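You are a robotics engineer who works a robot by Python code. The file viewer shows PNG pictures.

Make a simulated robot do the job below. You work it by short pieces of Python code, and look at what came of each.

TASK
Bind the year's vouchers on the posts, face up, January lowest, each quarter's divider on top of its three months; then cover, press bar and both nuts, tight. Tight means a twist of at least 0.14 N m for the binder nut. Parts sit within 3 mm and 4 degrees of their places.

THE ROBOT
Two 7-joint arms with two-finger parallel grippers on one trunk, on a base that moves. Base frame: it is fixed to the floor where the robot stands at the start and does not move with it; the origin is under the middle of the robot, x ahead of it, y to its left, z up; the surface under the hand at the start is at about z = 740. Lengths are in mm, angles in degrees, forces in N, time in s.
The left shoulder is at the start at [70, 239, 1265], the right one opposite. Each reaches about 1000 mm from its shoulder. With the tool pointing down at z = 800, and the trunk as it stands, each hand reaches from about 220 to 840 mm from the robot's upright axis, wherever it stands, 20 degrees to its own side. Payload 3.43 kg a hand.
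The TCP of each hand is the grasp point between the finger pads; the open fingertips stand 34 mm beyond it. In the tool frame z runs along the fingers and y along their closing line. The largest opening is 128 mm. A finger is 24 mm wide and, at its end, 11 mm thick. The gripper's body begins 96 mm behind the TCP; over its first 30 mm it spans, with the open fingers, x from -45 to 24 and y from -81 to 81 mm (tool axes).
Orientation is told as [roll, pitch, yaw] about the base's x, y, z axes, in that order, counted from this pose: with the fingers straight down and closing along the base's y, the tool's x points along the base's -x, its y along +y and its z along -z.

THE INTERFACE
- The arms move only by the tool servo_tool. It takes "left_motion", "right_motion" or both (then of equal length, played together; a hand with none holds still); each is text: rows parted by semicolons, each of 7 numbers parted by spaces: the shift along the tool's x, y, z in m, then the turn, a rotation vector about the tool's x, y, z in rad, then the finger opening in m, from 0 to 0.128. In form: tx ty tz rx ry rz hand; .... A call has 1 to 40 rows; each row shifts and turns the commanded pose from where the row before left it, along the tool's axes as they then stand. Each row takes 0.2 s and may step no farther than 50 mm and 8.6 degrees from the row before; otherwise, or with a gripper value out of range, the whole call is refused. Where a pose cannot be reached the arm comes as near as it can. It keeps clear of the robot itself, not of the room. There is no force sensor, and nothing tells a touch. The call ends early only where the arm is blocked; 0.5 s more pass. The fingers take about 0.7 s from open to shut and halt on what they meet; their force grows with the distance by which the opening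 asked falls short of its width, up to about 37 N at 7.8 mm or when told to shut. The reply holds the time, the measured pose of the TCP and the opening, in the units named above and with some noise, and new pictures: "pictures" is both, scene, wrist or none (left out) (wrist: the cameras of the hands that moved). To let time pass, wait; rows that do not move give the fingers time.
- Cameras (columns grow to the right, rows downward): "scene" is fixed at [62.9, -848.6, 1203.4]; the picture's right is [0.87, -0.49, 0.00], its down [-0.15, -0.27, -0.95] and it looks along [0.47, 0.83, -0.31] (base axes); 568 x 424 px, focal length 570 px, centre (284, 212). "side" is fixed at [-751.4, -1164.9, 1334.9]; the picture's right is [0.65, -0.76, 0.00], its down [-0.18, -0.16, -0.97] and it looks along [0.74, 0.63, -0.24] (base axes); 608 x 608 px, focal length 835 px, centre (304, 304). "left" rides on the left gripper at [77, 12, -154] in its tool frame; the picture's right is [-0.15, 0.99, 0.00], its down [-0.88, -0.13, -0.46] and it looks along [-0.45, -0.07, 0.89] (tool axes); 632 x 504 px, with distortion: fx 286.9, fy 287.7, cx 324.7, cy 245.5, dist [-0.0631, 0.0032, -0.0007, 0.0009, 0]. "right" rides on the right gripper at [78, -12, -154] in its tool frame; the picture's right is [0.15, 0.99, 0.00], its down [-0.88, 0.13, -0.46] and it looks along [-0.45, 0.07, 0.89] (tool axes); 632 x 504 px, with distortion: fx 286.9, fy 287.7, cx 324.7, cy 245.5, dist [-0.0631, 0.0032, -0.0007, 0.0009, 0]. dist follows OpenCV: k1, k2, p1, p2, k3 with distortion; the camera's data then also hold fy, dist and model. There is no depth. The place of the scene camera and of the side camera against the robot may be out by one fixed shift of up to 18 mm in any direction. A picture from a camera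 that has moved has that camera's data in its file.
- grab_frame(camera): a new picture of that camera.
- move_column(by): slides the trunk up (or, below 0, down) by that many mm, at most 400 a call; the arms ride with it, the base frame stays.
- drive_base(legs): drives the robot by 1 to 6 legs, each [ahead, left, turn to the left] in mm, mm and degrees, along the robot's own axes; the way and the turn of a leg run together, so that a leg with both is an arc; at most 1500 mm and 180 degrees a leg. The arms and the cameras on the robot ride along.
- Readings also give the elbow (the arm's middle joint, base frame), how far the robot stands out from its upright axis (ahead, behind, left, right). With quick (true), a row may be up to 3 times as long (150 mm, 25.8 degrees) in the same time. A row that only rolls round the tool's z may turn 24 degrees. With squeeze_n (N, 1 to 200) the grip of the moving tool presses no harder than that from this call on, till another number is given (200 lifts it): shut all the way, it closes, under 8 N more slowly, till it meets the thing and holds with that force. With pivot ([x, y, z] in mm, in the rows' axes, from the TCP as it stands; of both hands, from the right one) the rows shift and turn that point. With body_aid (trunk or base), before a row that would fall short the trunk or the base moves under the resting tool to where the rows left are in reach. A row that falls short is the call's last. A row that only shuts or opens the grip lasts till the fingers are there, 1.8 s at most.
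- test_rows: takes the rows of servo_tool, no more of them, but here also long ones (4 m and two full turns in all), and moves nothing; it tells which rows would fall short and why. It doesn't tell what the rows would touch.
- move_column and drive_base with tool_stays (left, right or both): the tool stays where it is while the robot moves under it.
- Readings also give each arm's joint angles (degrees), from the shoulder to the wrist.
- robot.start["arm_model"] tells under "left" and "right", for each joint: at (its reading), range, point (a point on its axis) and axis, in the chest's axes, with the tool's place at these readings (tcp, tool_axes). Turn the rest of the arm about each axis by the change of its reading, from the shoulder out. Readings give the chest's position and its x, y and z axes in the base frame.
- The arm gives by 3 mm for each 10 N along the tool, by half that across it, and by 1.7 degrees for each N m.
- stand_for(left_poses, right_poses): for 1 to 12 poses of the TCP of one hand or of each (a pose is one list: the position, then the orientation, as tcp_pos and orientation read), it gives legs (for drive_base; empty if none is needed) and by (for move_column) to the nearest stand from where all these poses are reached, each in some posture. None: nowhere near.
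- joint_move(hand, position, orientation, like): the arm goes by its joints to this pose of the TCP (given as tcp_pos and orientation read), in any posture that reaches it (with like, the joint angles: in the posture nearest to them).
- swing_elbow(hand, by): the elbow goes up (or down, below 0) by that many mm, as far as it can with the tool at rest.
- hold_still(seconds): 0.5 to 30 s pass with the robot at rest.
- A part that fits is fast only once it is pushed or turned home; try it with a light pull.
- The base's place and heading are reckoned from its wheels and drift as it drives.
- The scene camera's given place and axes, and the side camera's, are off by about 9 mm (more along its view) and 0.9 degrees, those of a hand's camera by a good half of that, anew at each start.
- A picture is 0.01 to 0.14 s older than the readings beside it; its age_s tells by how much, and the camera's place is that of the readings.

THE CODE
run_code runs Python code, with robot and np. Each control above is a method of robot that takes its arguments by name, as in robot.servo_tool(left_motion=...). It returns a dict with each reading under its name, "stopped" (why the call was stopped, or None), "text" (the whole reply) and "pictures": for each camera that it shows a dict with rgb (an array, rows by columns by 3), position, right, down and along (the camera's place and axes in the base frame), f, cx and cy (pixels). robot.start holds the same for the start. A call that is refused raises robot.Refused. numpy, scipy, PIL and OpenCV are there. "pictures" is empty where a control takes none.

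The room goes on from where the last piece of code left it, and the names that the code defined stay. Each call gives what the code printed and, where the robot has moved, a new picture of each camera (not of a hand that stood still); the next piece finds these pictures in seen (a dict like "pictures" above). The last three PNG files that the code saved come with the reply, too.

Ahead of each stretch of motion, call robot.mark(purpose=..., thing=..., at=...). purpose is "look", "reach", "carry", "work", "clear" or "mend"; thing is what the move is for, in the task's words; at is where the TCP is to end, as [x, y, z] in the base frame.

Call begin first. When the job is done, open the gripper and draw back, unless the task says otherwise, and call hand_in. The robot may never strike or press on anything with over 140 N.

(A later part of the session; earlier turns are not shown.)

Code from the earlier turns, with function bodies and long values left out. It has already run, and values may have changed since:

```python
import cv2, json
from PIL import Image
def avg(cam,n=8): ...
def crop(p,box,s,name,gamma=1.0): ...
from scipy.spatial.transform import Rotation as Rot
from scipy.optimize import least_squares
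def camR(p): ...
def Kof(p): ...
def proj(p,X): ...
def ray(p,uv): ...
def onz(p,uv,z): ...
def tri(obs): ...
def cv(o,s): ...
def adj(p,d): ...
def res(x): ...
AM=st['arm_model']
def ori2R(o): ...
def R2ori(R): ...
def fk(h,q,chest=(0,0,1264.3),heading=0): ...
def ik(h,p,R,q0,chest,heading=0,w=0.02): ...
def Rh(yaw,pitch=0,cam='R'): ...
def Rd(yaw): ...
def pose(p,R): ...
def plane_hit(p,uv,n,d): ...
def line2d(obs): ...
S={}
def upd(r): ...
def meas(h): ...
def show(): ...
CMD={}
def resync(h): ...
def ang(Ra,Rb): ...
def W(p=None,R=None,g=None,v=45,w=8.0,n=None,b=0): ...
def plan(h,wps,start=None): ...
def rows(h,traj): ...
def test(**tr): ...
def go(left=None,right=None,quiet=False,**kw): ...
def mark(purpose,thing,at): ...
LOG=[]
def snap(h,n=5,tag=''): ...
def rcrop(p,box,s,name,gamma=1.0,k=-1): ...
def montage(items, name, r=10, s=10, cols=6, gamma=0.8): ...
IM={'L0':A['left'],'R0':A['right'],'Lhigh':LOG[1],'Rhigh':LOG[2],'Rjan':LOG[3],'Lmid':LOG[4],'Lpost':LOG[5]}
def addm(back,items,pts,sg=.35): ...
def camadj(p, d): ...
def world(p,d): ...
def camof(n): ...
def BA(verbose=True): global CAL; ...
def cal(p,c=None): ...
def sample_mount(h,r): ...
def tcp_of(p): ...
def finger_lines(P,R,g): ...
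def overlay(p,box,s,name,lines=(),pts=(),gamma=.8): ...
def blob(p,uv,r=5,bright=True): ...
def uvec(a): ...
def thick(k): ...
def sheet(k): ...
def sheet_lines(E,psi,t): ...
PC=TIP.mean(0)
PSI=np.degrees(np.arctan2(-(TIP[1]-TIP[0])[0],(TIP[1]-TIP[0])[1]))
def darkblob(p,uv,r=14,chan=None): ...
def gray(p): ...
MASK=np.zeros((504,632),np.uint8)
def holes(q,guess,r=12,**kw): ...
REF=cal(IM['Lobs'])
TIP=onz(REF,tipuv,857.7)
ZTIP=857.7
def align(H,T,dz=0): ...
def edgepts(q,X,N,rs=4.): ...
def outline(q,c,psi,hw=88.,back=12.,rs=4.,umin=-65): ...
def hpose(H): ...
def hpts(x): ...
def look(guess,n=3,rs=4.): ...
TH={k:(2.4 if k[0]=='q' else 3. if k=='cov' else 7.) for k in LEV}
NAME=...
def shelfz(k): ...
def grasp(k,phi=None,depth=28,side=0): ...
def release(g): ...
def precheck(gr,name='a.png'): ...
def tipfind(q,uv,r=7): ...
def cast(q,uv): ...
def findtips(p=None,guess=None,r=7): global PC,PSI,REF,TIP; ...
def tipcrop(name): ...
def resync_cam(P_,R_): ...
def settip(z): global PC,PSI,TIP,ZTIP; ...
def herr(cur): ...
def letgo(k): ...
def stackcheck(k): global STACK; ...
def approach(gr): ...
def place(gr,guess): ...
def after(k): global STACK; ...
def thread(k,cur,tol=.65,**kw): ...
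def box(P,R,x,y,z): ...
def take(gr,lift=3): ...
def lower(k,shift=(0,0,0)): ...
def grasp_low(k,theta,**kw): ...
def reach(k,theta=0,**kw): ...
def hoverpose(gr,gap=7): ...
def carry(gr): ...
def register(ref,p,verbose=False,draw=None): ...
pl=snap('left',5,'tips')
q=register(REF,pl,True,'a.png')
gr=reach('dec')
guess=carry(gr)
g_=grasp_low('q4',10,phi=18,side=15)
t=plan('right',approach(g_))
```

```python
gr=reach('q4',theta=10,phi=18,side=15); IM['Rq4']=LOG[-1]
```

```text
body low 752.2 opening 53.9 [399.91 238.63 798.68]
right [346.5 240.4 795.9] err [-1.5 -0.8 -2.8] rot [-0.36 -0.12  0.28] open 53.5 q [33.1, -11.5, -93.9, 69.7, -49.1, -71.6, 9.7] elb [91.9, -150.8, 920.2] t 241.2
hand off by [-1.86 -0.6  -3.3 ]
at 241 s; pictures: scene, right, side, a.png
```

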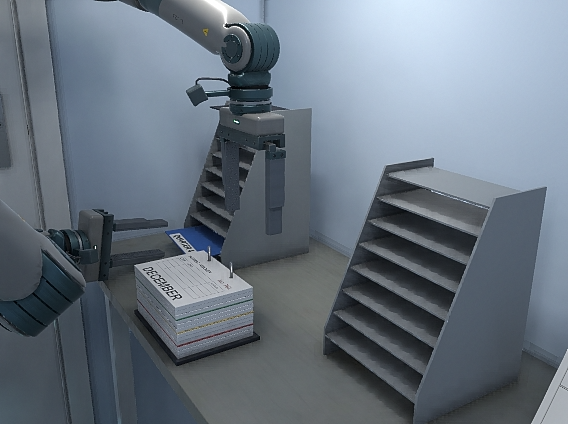

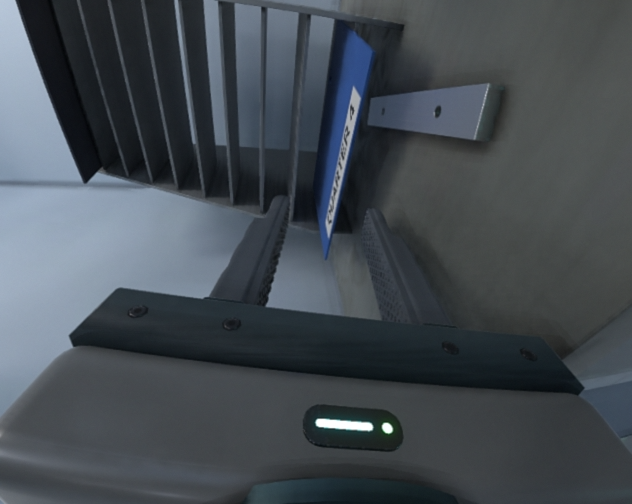

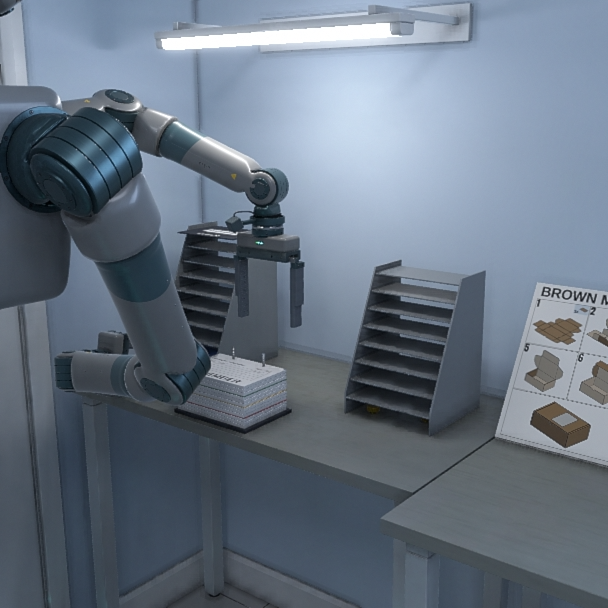

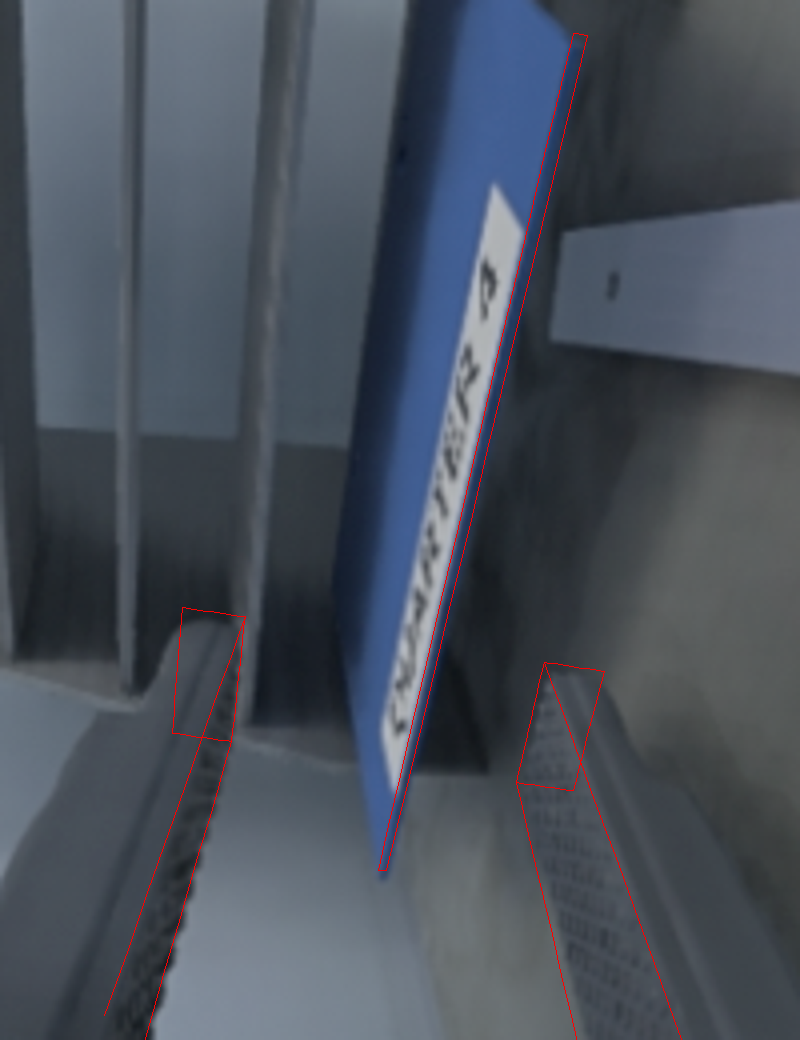

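```python
def carry(gr):
    G=gr['G']; u=uvec(gr['psi']); hov,Rv=hoverpose(gr); s=np.sign(G[1]-hov[1]); mark('carry',NAME[gr['k']],hov)
    out=G+[0,0,3]-u*(152 if G[2]<860 else 140)
    if gr.get('theta'): out=G+[0,0,3]-u*122
    wps=[W(G+[0,0,3]-u*8,n=1),W(out,v=40,b=1)]
    wps+=[W((min(out[0],hov[0]+22),hov[1]+s*200,hov[2]+2),Rv if gr.get('theta') else None,v=46 if not gr.get('theta') else 30,b=1),W(hov+[0,s*22,0],Rv,v=46),W(hov,n=1),W(n=1)]
    go(right=plan('right',wps))
    return np.r_[PC[:2],hov[2]+TH[gr['k']]/2-1,PSI]
take(gr); guess=carry(gr); place(gr,guess)
gr=reach('cov')
```

```text
right [401.7 238.3 800.3] err [ 1.8 -0.3  1.6] rot [ 0.12  0.01 -0.22] open 0.9 q [36.9, -12.5, -91.8, 63.7, -46.7, -66.5, 12.5] elb [113.8, -140.7, 937.2] t 242.9
held thickness about 2.5
right [266.3 -37.9 865.7] err [-1.5 -0.1  0.7] rot [ 0.13 -0.06  0.02] open 0.9 q [37.5, 28.7, -107.2, 117.5, -63.3, -81.4, 9.6] elb [98.7, -446.7, 946.7] t 246.6
 hover [3.   0.93 9.4  0.77] (62, 0.02, 1.0)
 align [-0.21  1.98  4.39  0.09] (62, 0.03, 1.0) 2.03
 align [ 0.07 -0.11  3.54 -0.11] (62, 0.02, 1.0) 0.16
 in [ 0.35 -0.41 -3.78 -0.11] (62, 0.02, 1.0) sank 7.3 of 7.9
right [265.  -38.2 849.9] err [0.1 0.6 0.7] rot [-0.03 -0.22 -0.03] open 0.9 q [35.9, 28.0, -107.1, 114.7, -64.9, -81.7, 10.9] elb [90.7, -440.8, 941.6] t 249.4
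  finger gap after opening 3.7
right [211.  -39.8 852.1] err [ 1.   1.9 -0.1] rot [ 0.13 -0.06 -0.03] open 9.3 q [31.6, 28.3, -109.5, 118.9, -69.7, -85.8, 7.2] elb [65.0, -443.2, 925.8] t 251.0
reg 86 [-0.06 -0.11  0.02] [-0.02  0.    0.01] med 0.053
tips moved [0.07 0.03 0.02 0.25] spacing 80.15 resp [133, 136]
posts [384.26 -36.04 856.     3.01]
top of stack [ -0.81  -0.09 832.07   0.07] (60, 0.03, 1.0) expected 832.7
right [ 476.6  219.2 1042.6] err [ 1.7 -1.1  1.5] rot [ 0.48 -0.33 -0.03] open 13.5 q [57.9, -2.3, -87.0, 89.8, -31.3, -66.0, -3.6] elb [227.0, -215.5, 1039.9] t 254.3
hand off by [ 1.54 -2.11  0.22]
at 254 s; pictures: scene, right, side, b.png, c.png, a.png
```

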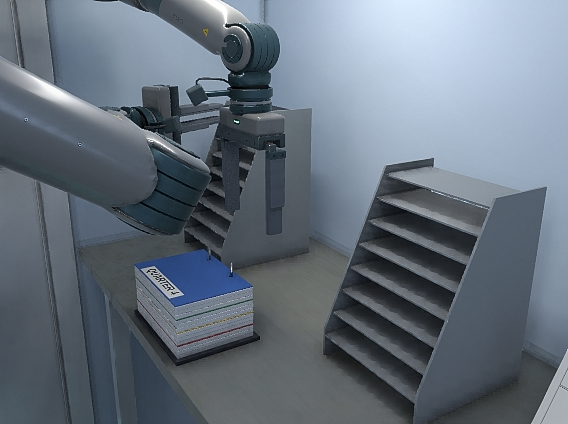

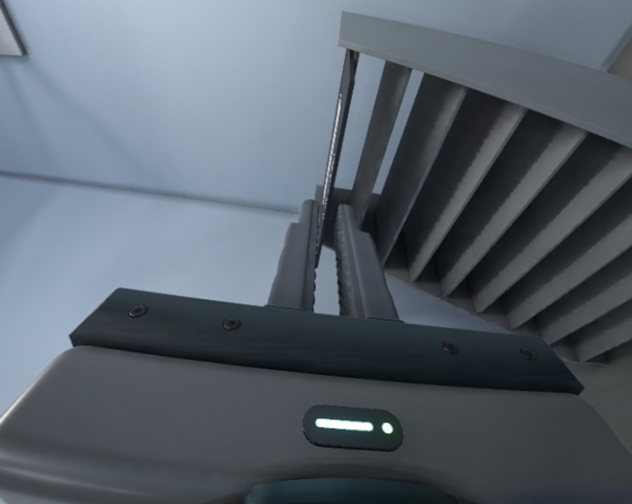

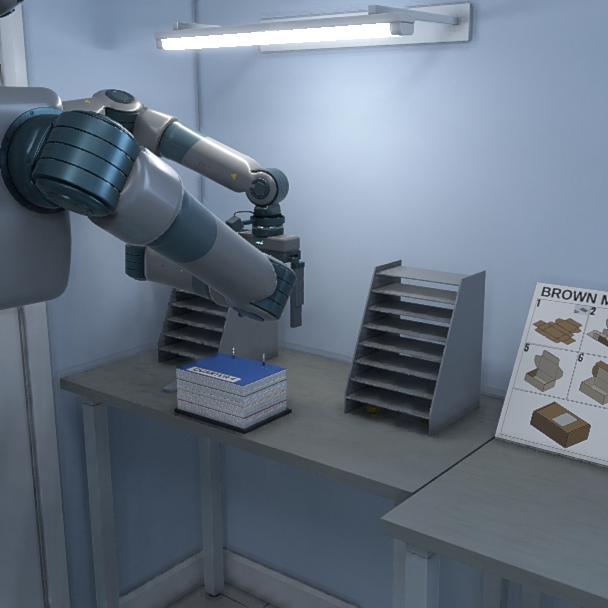

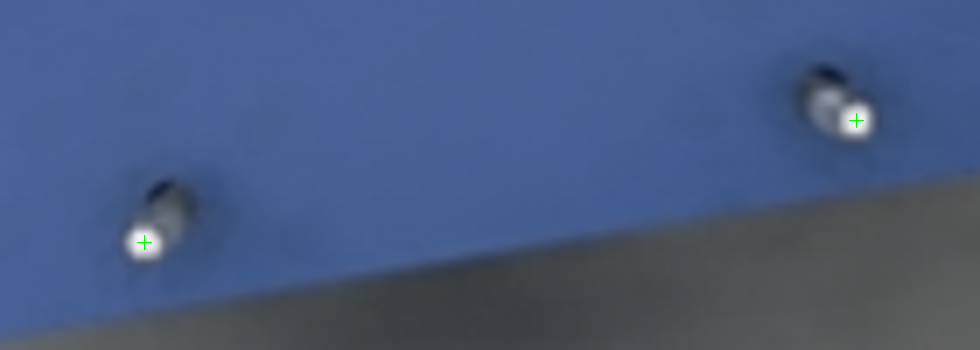

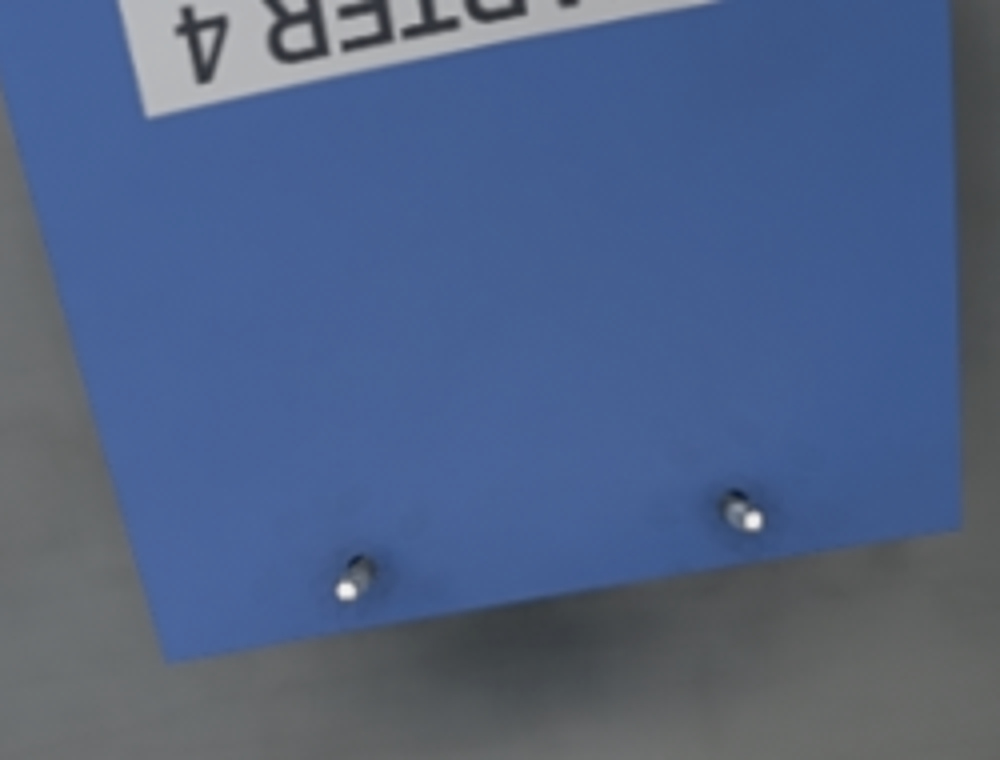

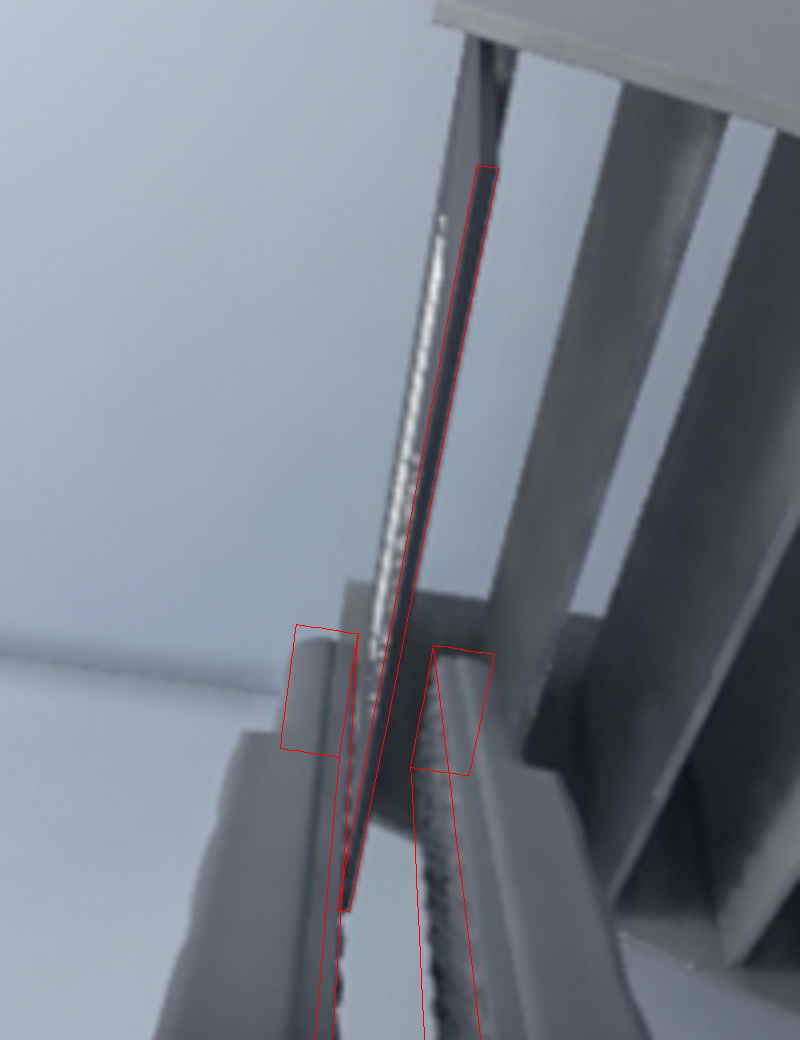

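```python
take(gr); guess=carry(gr)
cur,i,q=look(guess,4,rs=8); print(cur-hpose(TIP),i)
overlay(q,(190,0,460,200),4.6,'a.png',[],list(hpts(cur)),gamma=.6)
```

```text
right [ 522.2  221.2 1041.6] err [-0.7 -1.1  0.5] rot [-0.13  0.05 -0.12] open 1.9 q [60.2, -3.5, -86.0, 81.5, -29.9, -59.5, -1.2] elb [237.2, -206.7, 1055.4] t 255.9
held thickness about 3.5
right [269.  -53.9 866.6] err [-0.6  0.9  1.1] rot [-0.13  0.05 -0.21] open 1.9 q [40.2, 32.6, -109.6, 119.1, -64.0, -77.6, 12.6] elb [101.4, -470.9, 973.3] t 260.4
[ 0.53 -0.49 11.3  -0.22] (62, 0.05, 0.95)
at 260 s; pictures: scene, right, side, a.png
```

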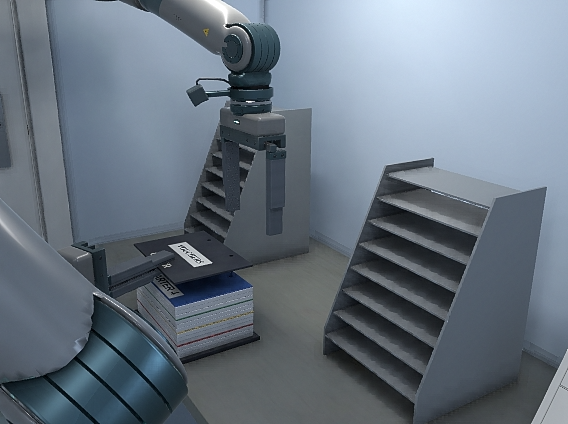

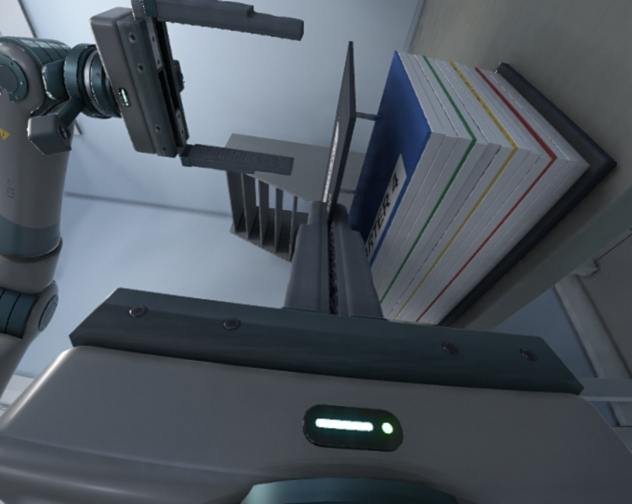

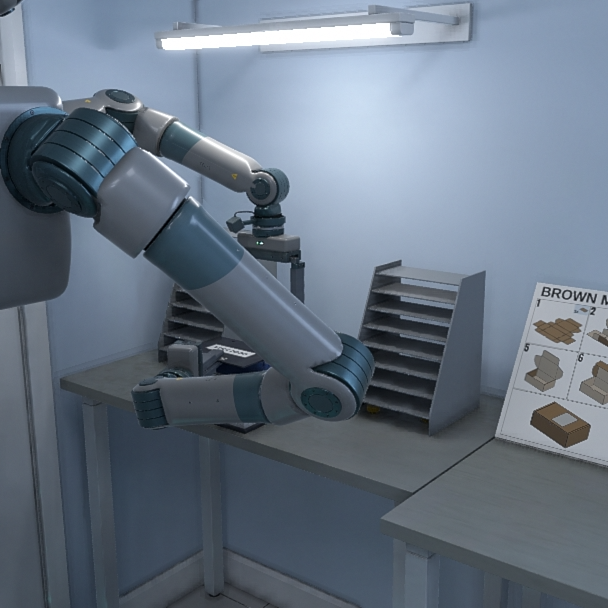

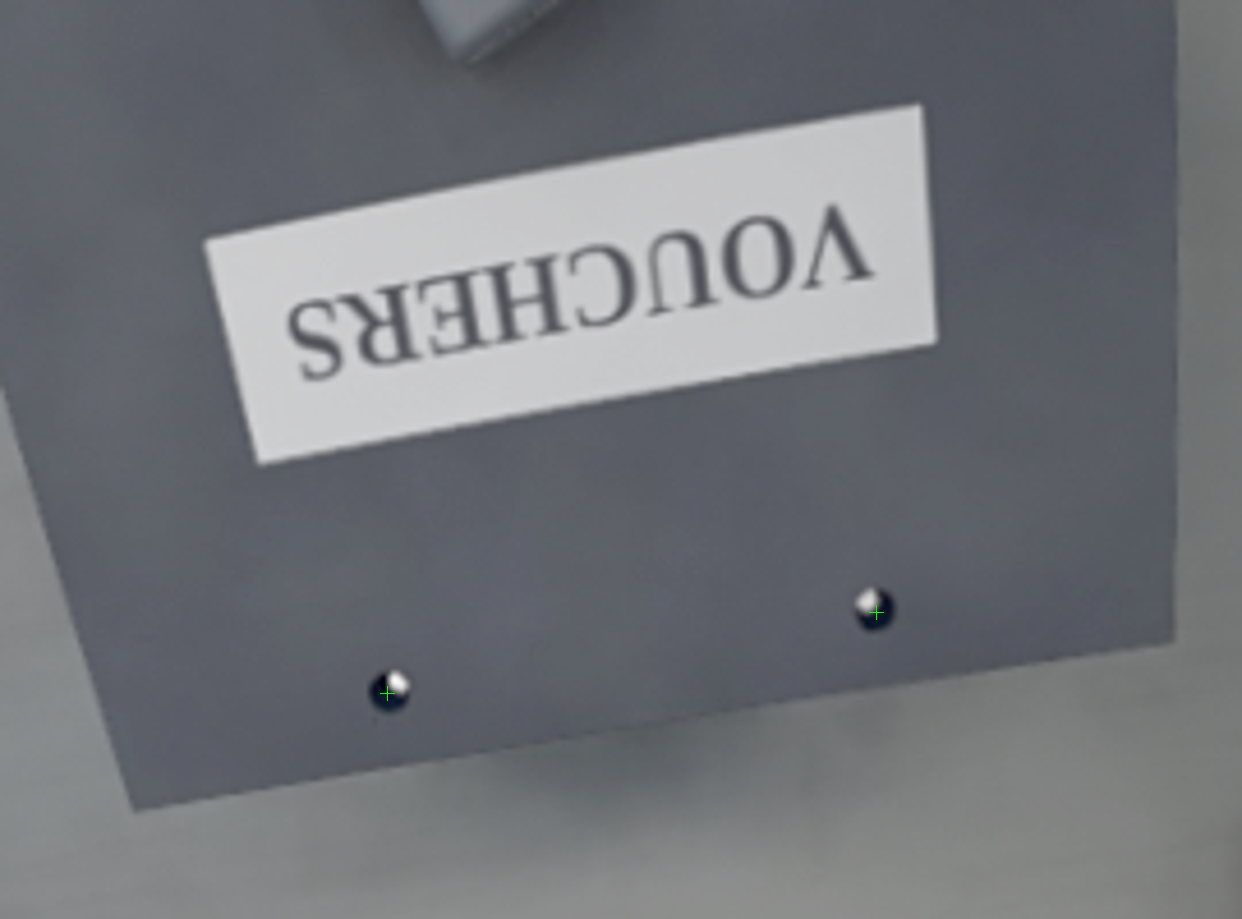

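```python
c=cv((190,0),4.6); uv=[c(390,691.5),c(875,609.5)]; v=ray(q,uv); d=v/-v[:,2:3]; zh=q['position'][2]-80/np.linalg.norm(d[0]-d[1])
hh=hpose(onz(q,uv,cur[2]-.6)); print(zh,hh-cur); OFF=hh-cur; OFF[3]=0; cur=cur+OFF; TH['cov']=3.0
cur,q=thread('cov',cur); lower('cov'); letgo('cov'); OFF=np.zeros(4); after('cov')
```

```text
865.4962459585568 [-0.33  0.07 -0.6   0.1 ]
 align [0.01 0.53 5.71 0.33] (62, 0.07, 0.95) 0.66
 align [ 0.32 -0.71  5.22 -0.12] (61, 0.05, 0.97) 0.89
 align [ 0.07  0.52  5.09 -0.11] (62, 0.06, 0.95) 0.59
 in [ 0.43 -0.07 -3.05 -0.12] (62, 0.05, 0.95) sank 8.1 of 8.6
right [212.9 -57.6 856.8] err [-1.1 -0.1  2.9] rot [-0.08  0.18 -0.02] open 9.9 q [35.2, 32.5, -112.6, 121.1, -69.8, -81.7, 10.3] elb [75.0, -471.2, 949.9] t 265.0
reg 137 [-0.28 -0.13 -0.16] [-0.02  0.01  0.01] med 0.065
tips moved [-0.04 -0.15 -0.01 -0.12] spacing 80.18 resp [153, 145]
posts [384.24 -36.18 856.     2.99]
top of stack [ -0.53  -0.28 835.23  -0.06] (59, 0.05, 0.95) expected 835.4
at 265 s; pictures: scene, right, side, b.png, c.png
```

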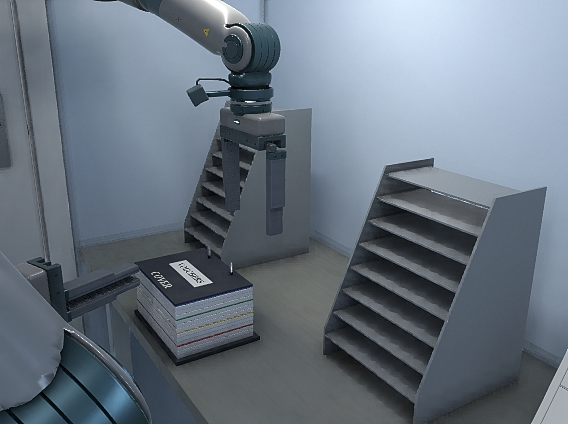

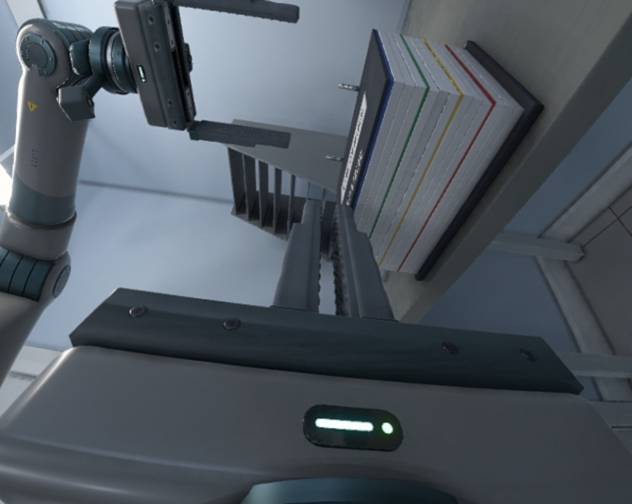

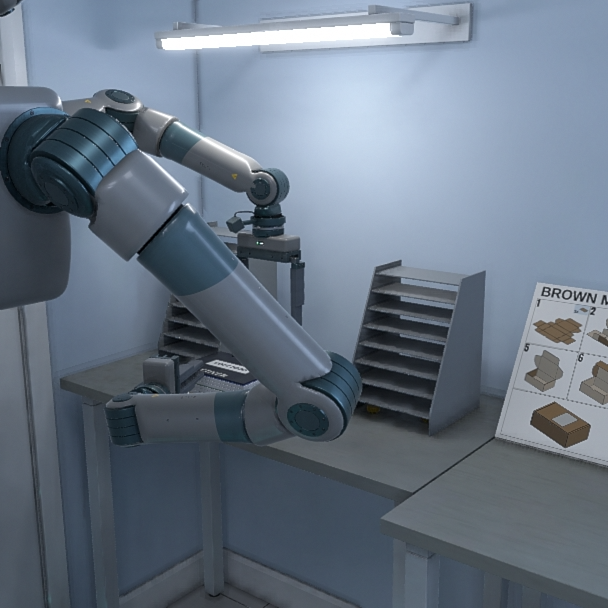

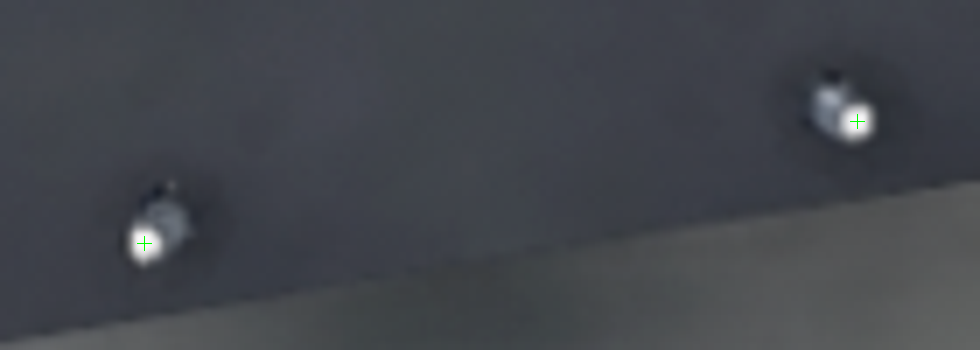

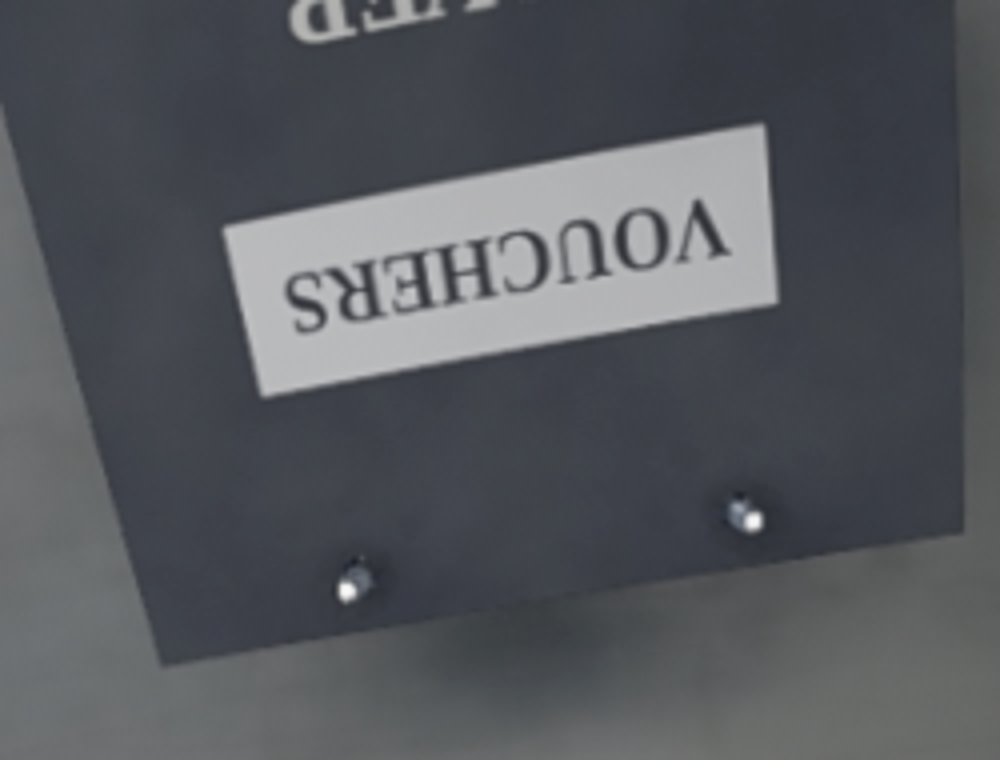

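```python
IM['Lobs2']=snap('left',8,'obs2'); REFL=register(REF,IM['Lobs2'],True)
def multi(items,name,gamma=.7):
    ims=[]
    for p,box,s in items:
        crop(p,box,s,'t.png',gamma); ims.append(Image.open('t.png').copy())
    M=Image.new('RGB',(sum(i.width for i in ims),max(i.height for i in ims))); x=0
    for i in ims: M.paste(i,(x,0)); x+=i.width
    M.save(name)
import os
multi([(IM['Lobs2'],(480,40,560,200),6),(IM['Rq4'],(360,70,510,150),5)],'a.png')
multi([(IM['Rq2'],(375,112,415,156),10),(IM['Rsep2'],(358,108,398,152),10),(IM['Rsep'],(332,208,372,252),10)],'b.png',.55)
os.remove('t.png')
```

```text
reg 121 [-0.01  0.02  0.  ] [ 0.  0. -0.] med 0.009
at 265 s; pictures: a.png, b.png
```

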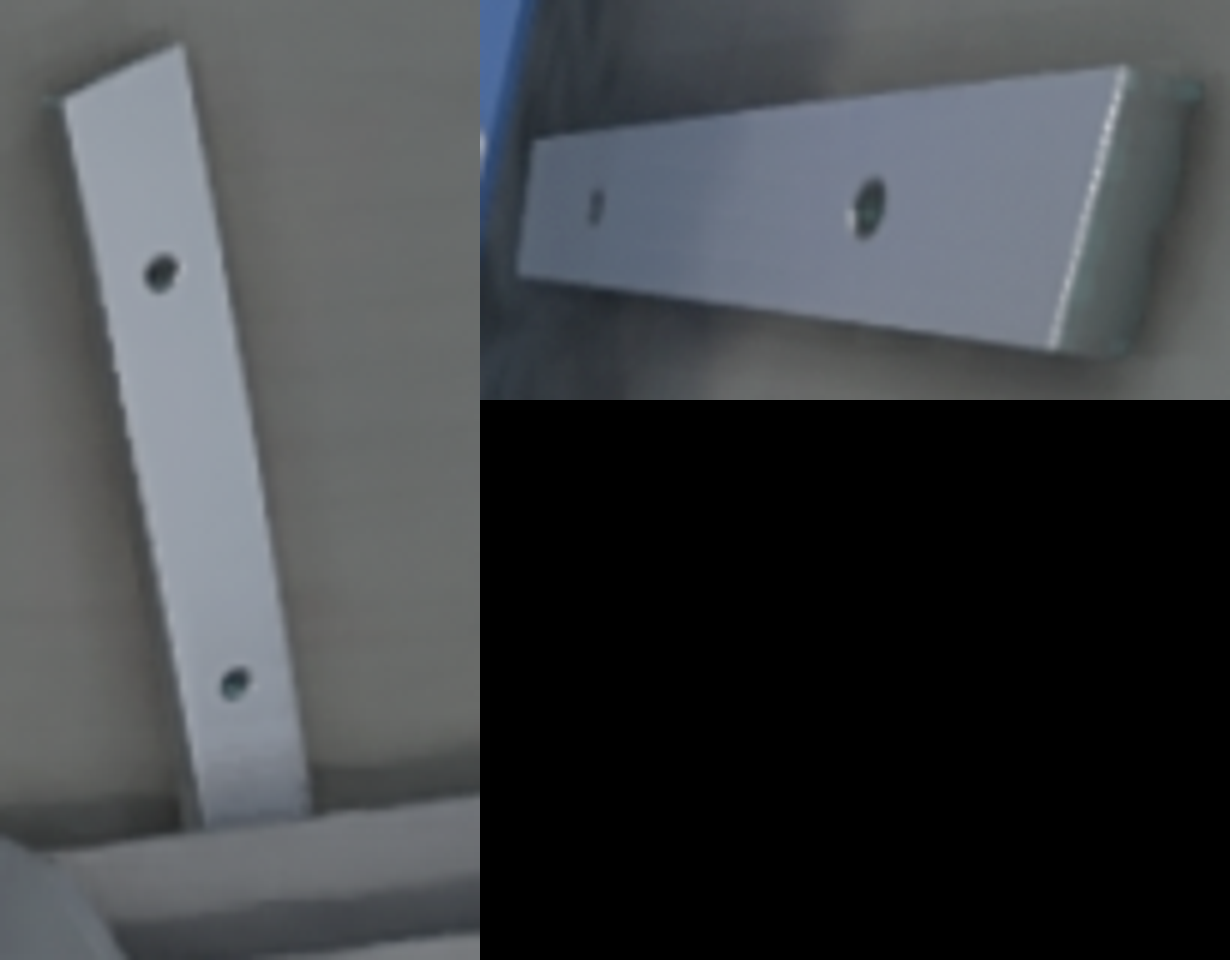

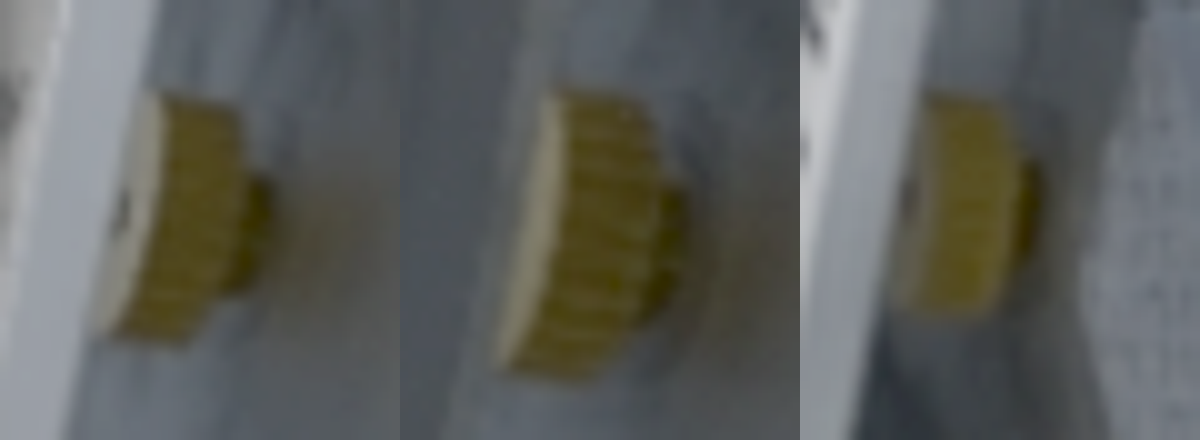

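```python
a=cv((375,112),10); b=lambda x,y:cv((358,108),10)(x-400,y); c=lambda x,y:cv((332,208),10)(x-800,y)
Q2,S2,S1=cal(IM['Rq2']),cal(IM['Rsep2']),cal(IM['Rsep'])
ring=[(Q2,0,'top',[a(152,92),a(100,333),a(160,220)]),(Q2,0,'bot',[a(236,103),a(183,348),a(243,230)]),(Q2,0,'boss',[a(272,240),a(264,180),a(238,295)]),
(S2,0,'top',[b(555,88),b(500,368),b(562,235)]),(S2,0,'bot',[b(655,245),b(645,100),b(590,380)]),(S2,0,'boss',[b(682,255),b(675,188),b(645,322)]),
(S1,1,'top',[c(920,92),c(895,310),c(942,210)]),(S1,1,'bot',[c(995,98),c(975,320),c(1015,215)]),(S1,1,'boss',[c(1040,218),c(1035,160),c(1020,270)])]
th=np.linspace(0,2*np.pi,720)
def circ(cx,cy,z,r): return np.c_[cx+r*np.cos(th),cy+r*np.sin(th),np.full(len(th),z)]
def f(x):
    C=[x[0:2],x[2:4]]; r1,r0,z1,z2=x[4:]; out=[]
    for p,i,k,uvs in ring:
        U=proj(p,circ(*C[i],{'top':z2,'bot':z1,'boss':739.5}[k],r0 if k=='boss' else r1))
        out+=[np.linalg.norm(U-u,axis=1).min() for u in uvs]
    out+=list(proj(Q2,[*C[0],z2])[0]-a(122,210))+list(proj(S1,[*C[1],z2])[0]-c(908,200))
    return np.array(out)
s=least_squares(f,[534,-359,507,-255,12,6,745,753],diff_step=1e-4); print(s.x,np.abs(s.fun).max()); NUT=s.x
a=cv((480,40),6); b=lambda x,y:cv((360,70),5)(x-480,y); Q4=cal(IM['Rq4'])
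for k,u1,u2 in [('h1',a(161,273),b(868,208)),('h2',a(235,684),b(596,207)),('cl',a(183,43),b(1052,350)),('cr',a(65,103),b(1127,66))]:
    print(k,tri([(REFL,u1),(Q4,u2)]))
print(onz(Q4,[b(533,140),b(519,275)],746.5), 'foot',onz(Q4,[b(1200,88),b(1128,358)],739.5))
```

```text
[ 537.71 -357.93  511.1  -251.22   12.08    6.    744.63  753.15] 1.1012063689928093
h1 (array([360.08, 164.44, 746.16]), [[0.4, -0.0], [0.6, -0.5]])
h2 (array([435.78, 190.53, 746.52]), [[0.3, -0.0], [0.3, -0.4]])
cl (array([323.41, 163.63, 745.98]), [[0.2, -0.0], [0.4, -0.3]])
cr (array([331.36, 143.21, 745.56]), [[-0.1, -0.0], [-0.2, 0.2]])
[[474.61 192.56 746.5 ]
 [464.49 212.54 746.5 ]] foot [[329.49 143.35 739.5 ]
 [322.19 163.16 739.5 ]]
at 265 s; pictures: none, as the robot has not moved
```

```python
BC=np.array([397.9,177.5,746.1]); BY=19.0
Pl,Rl=tcp_of(IM['Lobs2']); CMD['left']=(Pl,Rl)
tl=plan('left',[W((415,90,935),Rd(10),g=60,b=1),W((BC[0],BC[1],880),Rd(BY),g=50,b=1),W((BC[0],BC[1],815),v=35),W(n=1)])
NB=np.array([NUT[2],NUT[3],753.2]); NA=np.array([NUT[0],NUT[1],753.2]); UH=uvec(2.5)
preB=NB-UH*95; preB[2]=753.2+3.5+11+59
tr=plan('right',[W((218,-170,850),Rh(12),g=118,b=1),W((330,-250,832),Rh(2.5),b=1),W(preB,v=35),W(n=1)])
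test(left=tl,right=tr)
CH=np.array(S['chest position'])+[4,0,0]; q=np.array(S['left_joint angles'])
for p,R,g in tl[::2]+[[np.array([*BC[:2],775]),Rd(BY),0]]:
    q,e=ik('left',p,R,q,CH); print(p.round(),q.round(),round(e,1),fk('left',q,CH)[2][3].round())
```

```text
left 10 every row is in reach
right 11 every row is in reach
[434. -11. 939.] [  98.   11. -118.   85.  -78.   65. -107.] 0.0 [ 294.  265. 1311.]
[421.  56. 936.] [ 100.   19. -120.   92.  -81.   63. -103.] 0.0 [ 280.  326. 1320.]
[409. 119. 917.] [ 100.   27. -123.   97.  -84.   61. -100.] 0.0 [ 263.  378. 1314.]
[399. 172. 877.] [  97.   32. -126.   99.  -88.   57.  -96.] 0.0 [ 247.  414. 1294.]
[398. 178. 815.] [  91.   30. -128.   95.  -92.   53.  -97.] 0.0 [ 253.  406. 1254.]
[398. 178. 775.] [  87.   29. -128.   91.  -94.   51.  -97.] 0.0 [ 256.  396. 1227.]
at 265 s; pictures: scene, side
```

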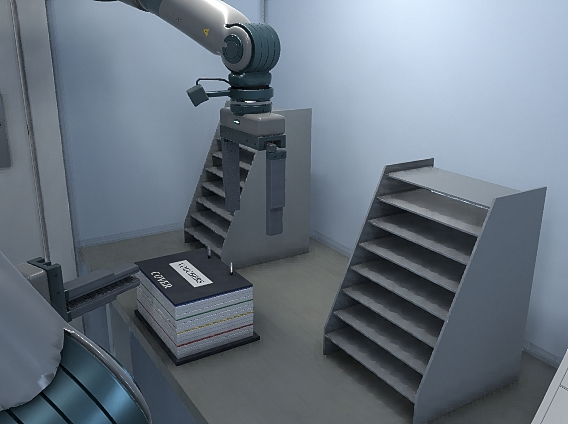

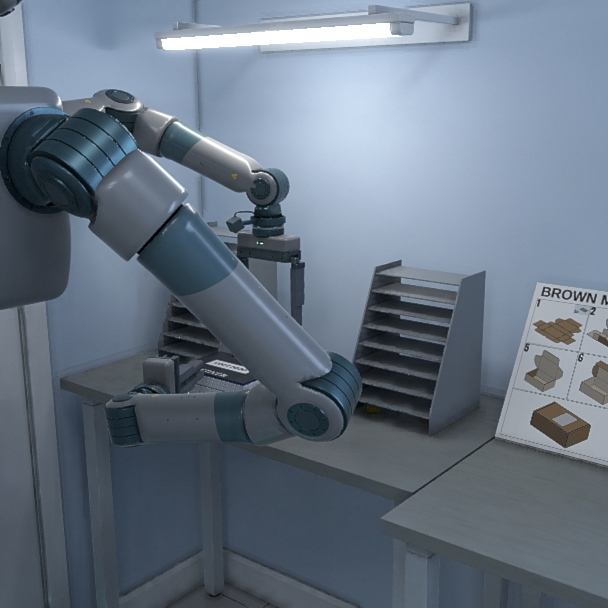

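```python
def ik_el(h,p,R,q0,chest,j3):
    rg=np.array(AM[h]['range'])
    def f(q):
        P,Q,_=fk(h,q,chest); return np.r_[P-p,200*Rot.from_matrix(Q@R.T).as_rotvec(),q[2]-j3]
    s=least_squares(f,np.clip(q0,rg[:,0]+3,rg[:,1]-3),bounds=(rg[:,0]+1,rg[:,1]-1)); return s.x,np.linalg.norm(s.fun[:6])
for nm,p,R in [('obs',Pl,Rl),('bar',np.array([*BC[:2],775]),Rd(BY)),('bar hi',np.array([*BC[:2],880]),Rd(BY))]:
    q=np.array(S['left_joint angles']); print(nm)
    for j3 in(-145,-135,-120,-100,-80,-60,-45,-30,-15):
        q,e=ik_el('left',p,R,q,CH,j3); print('  ',q.round(),round(e,1),fk('left',q,CH)[2][3].round())
```

```text
obs
   [ 111.   -6. -145.   80.  -45.   45. -123.] 0.0 [ 274.  150. 1397.]
   [ 107.   -0. -135.   80.  -59.   52. -115.] 0.0 [ 286.  186. 1369.]
   [  99.    6. -120.   80.  -74.   64. -110.] 0.0 [ 296.  226. 1318.]
   [  87.   10. -100.   80.  -91.   79. -107.] 0.0 [ 297.  255. 1239.]
   [  75.   10.  -80.   80. -106.   94. -110.] 0.0 [ 284.  255. 1160.]
   [  63.    6.  -60.   80. -123.  109. -116.] 0.0 [ 260.  226. 1085.]
   [  58.    3.  -51.   80. -132.  114. -121.] 2.5 [ 246.  206. 1056.]
   [  57.    2.  -49.   80. -133.  114. -123.] 7.9 [ 241.  204. 1048.]
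   [  55.    2.  -46.   80. -135.  114. -124.] 13.6 [ 236.  202. 1040.]
bar
   [  95.   21. -145.   91.  -83.   37.  -97.] 0.0 [ 277.  348. 1277.]
   [  91.   26. -135.   91.  -90.   45.  -97.] 0.0 [ 265.  379. 1247.]
   [  82.   32. -120.   91.  -98.   57.  -98.] 0.0 [ 244.  412. 1201.]
   [  70.   35. -100.   91. -107.   70. -101.] 0.0 [ 215.  433. 1137.]
   [  58.   35.  -80.   91. -116.   82. -106.] 0.0 [ 185.  433. 1075.]
   [  46.   32.  -60.   91. -126.   93. -113.] 0.0 [ 154.  412. 1013.]
   [  38.   26.  -45.   91. -136.  101. -120.] 0.0 [130. 379. 967.]
   [  31.   18.  -30.   91. -149.  109. -130.] 0.0 [108. 329. 927.]
   [  27.    9.  -17.   91. -163.  114. -143.] 1.1 [ 91. 269. 901.]
bar hi
   [ 108.   23. -145.   99.  -76.   42. -100.] 0.0 [ 259.  364. 1362.]
   [ 103.   29. -135.   99.  -83.   50.  -98.] 0.0 [ 252.  397. 1328.]
   [  94.   35. -120.   99.  -91.   62.  -97.] 0.0 [ 239.  431. 1274.]
   [  81.   38. -100.   99. -100.   76.  -98.] 0.0 [ 220.  452. 1203.]
   [  67.   38.  -80.   99. -108.   89. -101.] 0.0 [ 201.  452. 1134.]
   [  54.   35.  -60.   99. -117.  101. -107.] 0.0 [ 180.  431. 1064.]
   [  46.   29.  -45.   99. -127.  111. -113.] 0.0 [ 163.  397. 1012.]
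   [  42.   26.  -39.  100. -131.  114. -117.] 4.4 [153. 383. 991.]
   [  40.   26.  -36.  100. -133.  114. -119.] 10.4 [146. 379. 982.]
at 265 s; pictures: none, as the robot has not moved
```

```python
CH2=CH+[0,-150,0]; q=np.array(S['left_joint angles'])
for s_ in np.linspace(0,1,4)[1:]:
    q,e=ik('left',Pl,Rl,q,CH+[0,-150*s_,0])
print(q.round(),fk('left',q,CH2)[2][3].round())
seq=[x[:2] for x in tl[::2]]+[(np.array([*BC[:2],775]),Rd(BY)),(np.array([*BC[:2],890]),Rd(BY)),(np.array([390,70,900]),Rd(60)),(np.array([384,-36,875]),Rd(93)),(np.array([378,-35,875]),Rd(170)),(np.array([370,-33,875]),Rd(238)),(np.array([420,-200,900]),Rd(150)),(np.array([420,-310,780]),Rd(90))]
for p,R in seq:
    q,e=ik('left',p,R,q,CH2); print(p.round(),q.round(),round(e,1),fk('left',q,CH2)[2][3].round())
```

```text
[ 100.   24. -120.   91.  -80.   64. -115.] [ 269.  210. 1318.]
[434. -11. 939.] [ 100.   28. -121.   93.  -81.   64. -115.] 0.0 [ 257.  238. 1320.]
[421.  56. 936.] [ 102.   36. -123.   97.  -83.   63. -115.] 0.0 [ 228.  291. 1321.]
[409. 119. 917.] [ 101.   43. -126.   98.  -85.   61. -115.] 0.0 [ 200.  332. 1311.]
[399. 172. 877.] [  98.   47. -128.   97.  -87.   58. -114.] 0.0 [ 179.  358. 1290.]
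[398. 178. 815.] [  92.   45. -129.   92.  -90.   53. -115.] 0.0 [ 189.  348. 1255.]
[398. 178. 775.] [  87.   44. -129.   88.  -91.   49. -115.] 0.0 [ 196.  338. 1230.]
[398. 178. 890.] [  99.   48. -127.   97.  -87.   59. -115.] 0.0 [ 173.  364. 1296.]
[390  70 900] [ 100.   39. -126.  102.  -88.   59.  -59.] 0.0 [ 219.  307. 1306.]
[384 -36 875] [  96.   26. -124.  100.  -90.   58.  -15.] 0.0 [ 266.  227. 1288.]
[378 -35 875] [  96.   27. -124.  101.  -91.   59.   63.] 0.0 [ 264.  230. 1287.]
[370 -33 875] [  95.   28. -123.  103.  -92.   59.  133.] 0.0 [ 262.  237. 1284.]
[ 420 -200  900] [  91.    8. -114.   82.  -85.   67.   43.] 0.0 [ 299.   89. 1264.]
[ 420 -310  780] [  77.  -10. -115.   56.  -88.   64.  -22.] 0.0 [ 274.  -41. 1161.]
at 265 s; pictures: none, as the robot has not moved
```

```python
mark('reach','press bar',(BC[0],BC[1],775))
r=upd(robot.drive_base(legs=[[0,-220,0]],tool_stays='left')); show(); print(S['robot x, y, heading'])
```

```text
left [438.2, -40.1, 939.0] [-0.1, 0.1, 2.4] open 127.6 q [100.5, 31.9, -120.9, 93.3, -81.8, 64.3, -120.6] elb [238.4, 198.0, 1321.3]
right [212.9, -272.3, 856.2] [-89.8, 0.1, 115.1] open 9.9 q [35.2, 32.4, -112.6, 120.7, -69.9, -81.6, 10.6] elb [77.5, -687.2, 951.1]
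t 270.0 chest [-199.2, -244.5, 1265.9] stopped None
[-205.7, -246.5, 0.3]
at 270 s; pictures: scene, right, left, side
```

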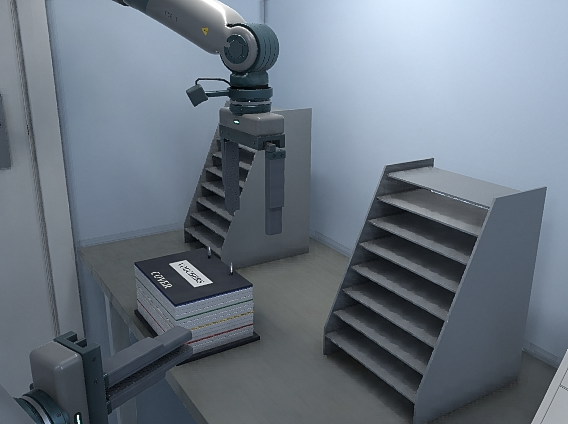

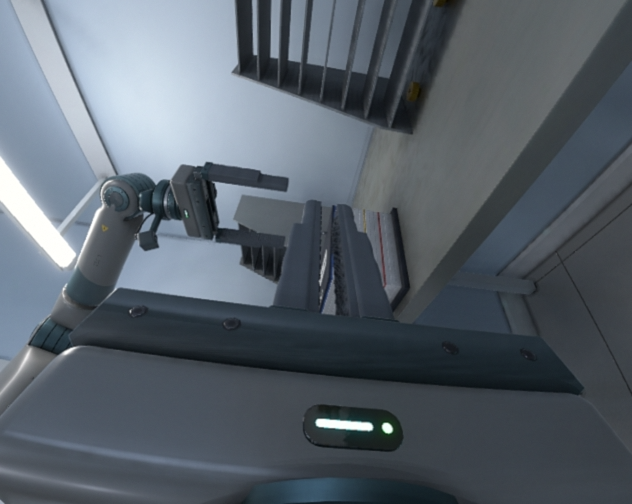

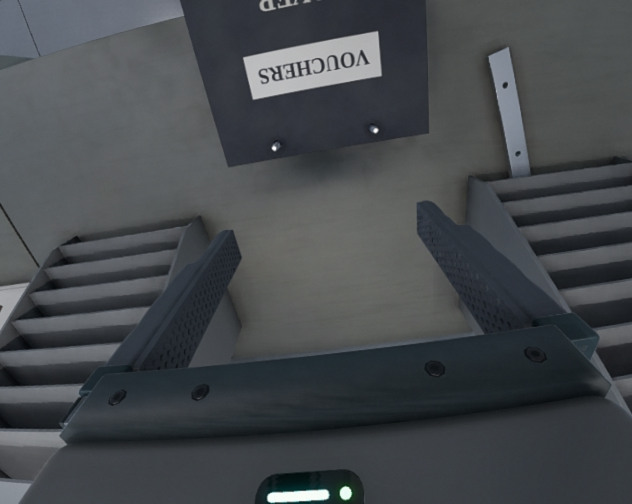

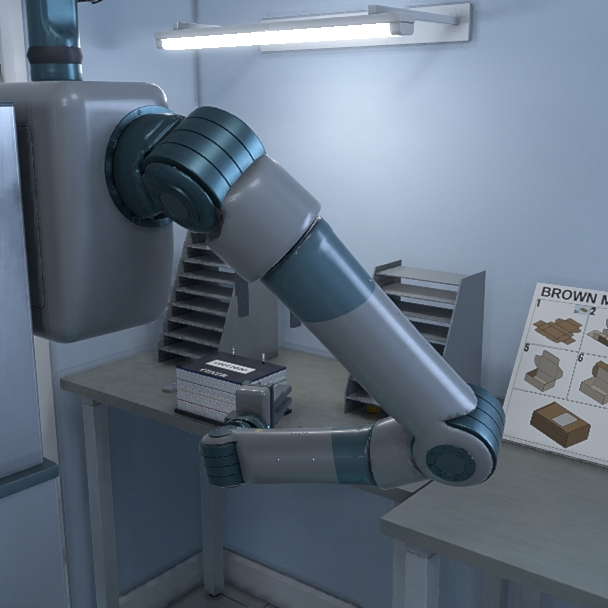

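```python
p=snap('left',10,'afterdrive')
a,b=gray(REFL),gray(p); f=cv2.goodFeaturesToTrack(cv2.GaussianBlur(a,(0,0),.8),300,0.004,6,mask=MASK,blockSize=5)
g,ok,err=cv2.calcOpticalFlowPyrLK(a,b,f,None,winSize=(15,15),maxLevel=2,criteria=(3,40,.001))
f=f.reshape(-1,2); g=g.reshape(-1,2); ok=(ok.ravel()>0)&(err.ravel()<8); X=cast(REFL,f[ok]+.5); U=g[ok]+.5
tu=[tipfind(p,x,6)[0] for x in [(276,147),(374,130)]]; X=np.r_[X,TIP,TIP,TIP]; U=np.r_[U,tu,tu,tu]
s=least_squares(lambda d:((proj(camadj(REFL,d),X)-U)/.15).ravel(),np.zeros(6),loss='cauchy',x_scale=[1,1,1,.003,.003,.003]); qn=camadj(REFL,s.x); qn['rgb']=p['rgb']
print(ok.sum(),np.median(abs(s.fun))*.15, onz(qn,tu,ZTIP)-TIP)
def delta(qa,qb): # shift at the binder and yaw that take qb (reported) to qa (registered)
    Q=camR(qa)@camR(qb).T; X0=np.array([390,-36,800.]); return Q@(X0-qb['position'])+qa['position']-X0,np.degrees(Rot.from_matrix(Q).as_rotvec())
d0=delta(REFL,cal(IM['Lobs2'])); d1=delta(qn,cal(p)); print(d0,d1)
```

```text
123 0.18588330696633196 [[ 0.03 -0.04  0.  ]
 [-0.13  0.02  0.  ]]
(array([-1.15,  0.39,  0.89]), array([-0.02, -0.19, -0.13])) (array([ 0.72, -1.3 ,  0.56]), array([ 0.13, -0.08, -0.26]))
at 270 s; pictures: none, as the robot has not moved
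```

```python
CMD['left']=tcp_of(p); CMD['right']=tcp_of(snap('right',4,'r')); REF=qn
tl=plan('left',[W((415,90,935),Rd(10),g=60,b=1),W((BC[0],BC[1],880),Rd(BY),g=50,b=1),W((BC[0],BC[1],815),v=35),W(n=1)])
tr=plan('right',[W((330,-259,834),Rh(2.5),g=118,v=35,b=1),W(preB,v=30),W(n=1)])
test(left=tl,right=tr)
mark('reach','press bar',(BC[0],BC[1],775))
go(left=tl,right=tr)
pl=snap('left',6,'overbar'); pr=snap('right',6,'preB')
def barlines(C,yaw,L=75,w=11):
    u,v=uvec(yaw),uvec(yaw+90); return [[C+L*u+w*v,C+L*u-w*v,C-L*u-w*v,C-L*u+w*v,C+L*u+w*v]]
overlay(cal(pl),(240,80,420,330),4,'a.png',barlines(BC,BY)+finger_lines(*tcp_of(pl),50),[BC+s*40*uvec(BY) for s in(1,-1)])
def nutlines(N): return [circ(N[0],N[1],N[2],12)[::24],circ(N[0],N[1],N[2]-8.5,12)[::24],circ(N[0],N[1],N[2]-13.7,6)[::24]]
overlay(cal(pr),(330,20,500,300),4,'b.png',nutlines(NB)+nutlines(NA)+finger_lines(*tcp_of(pr),118),gamma=.6)
```

```text
left 9 every row is in reach
right 8 every row is in reach
left [399.3 177.1 813.5] err [ 1.4 -0.4 -1.5] rot [-0.29  0.22  0.  ] open 50.3 q [88.6, 51.6, -123.1, 87.8, -89.3, 55.7, -125.1] elb [150.4, 318.0, 1241.5] t 273.0
right [ 416.1 -255.7  827.8] err [-0.1 -0.3  1.1] rot [-0.2  -0.01 -0.  ] open 117.8 q [39.0, 17.7, -95.2, 92.9, -53.5, -82.9, 14.8] elb [127.5, -582.0, 941.6] t 273.0
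at 273 s; pictures: scene, right, left, side, a.png, b.png
```

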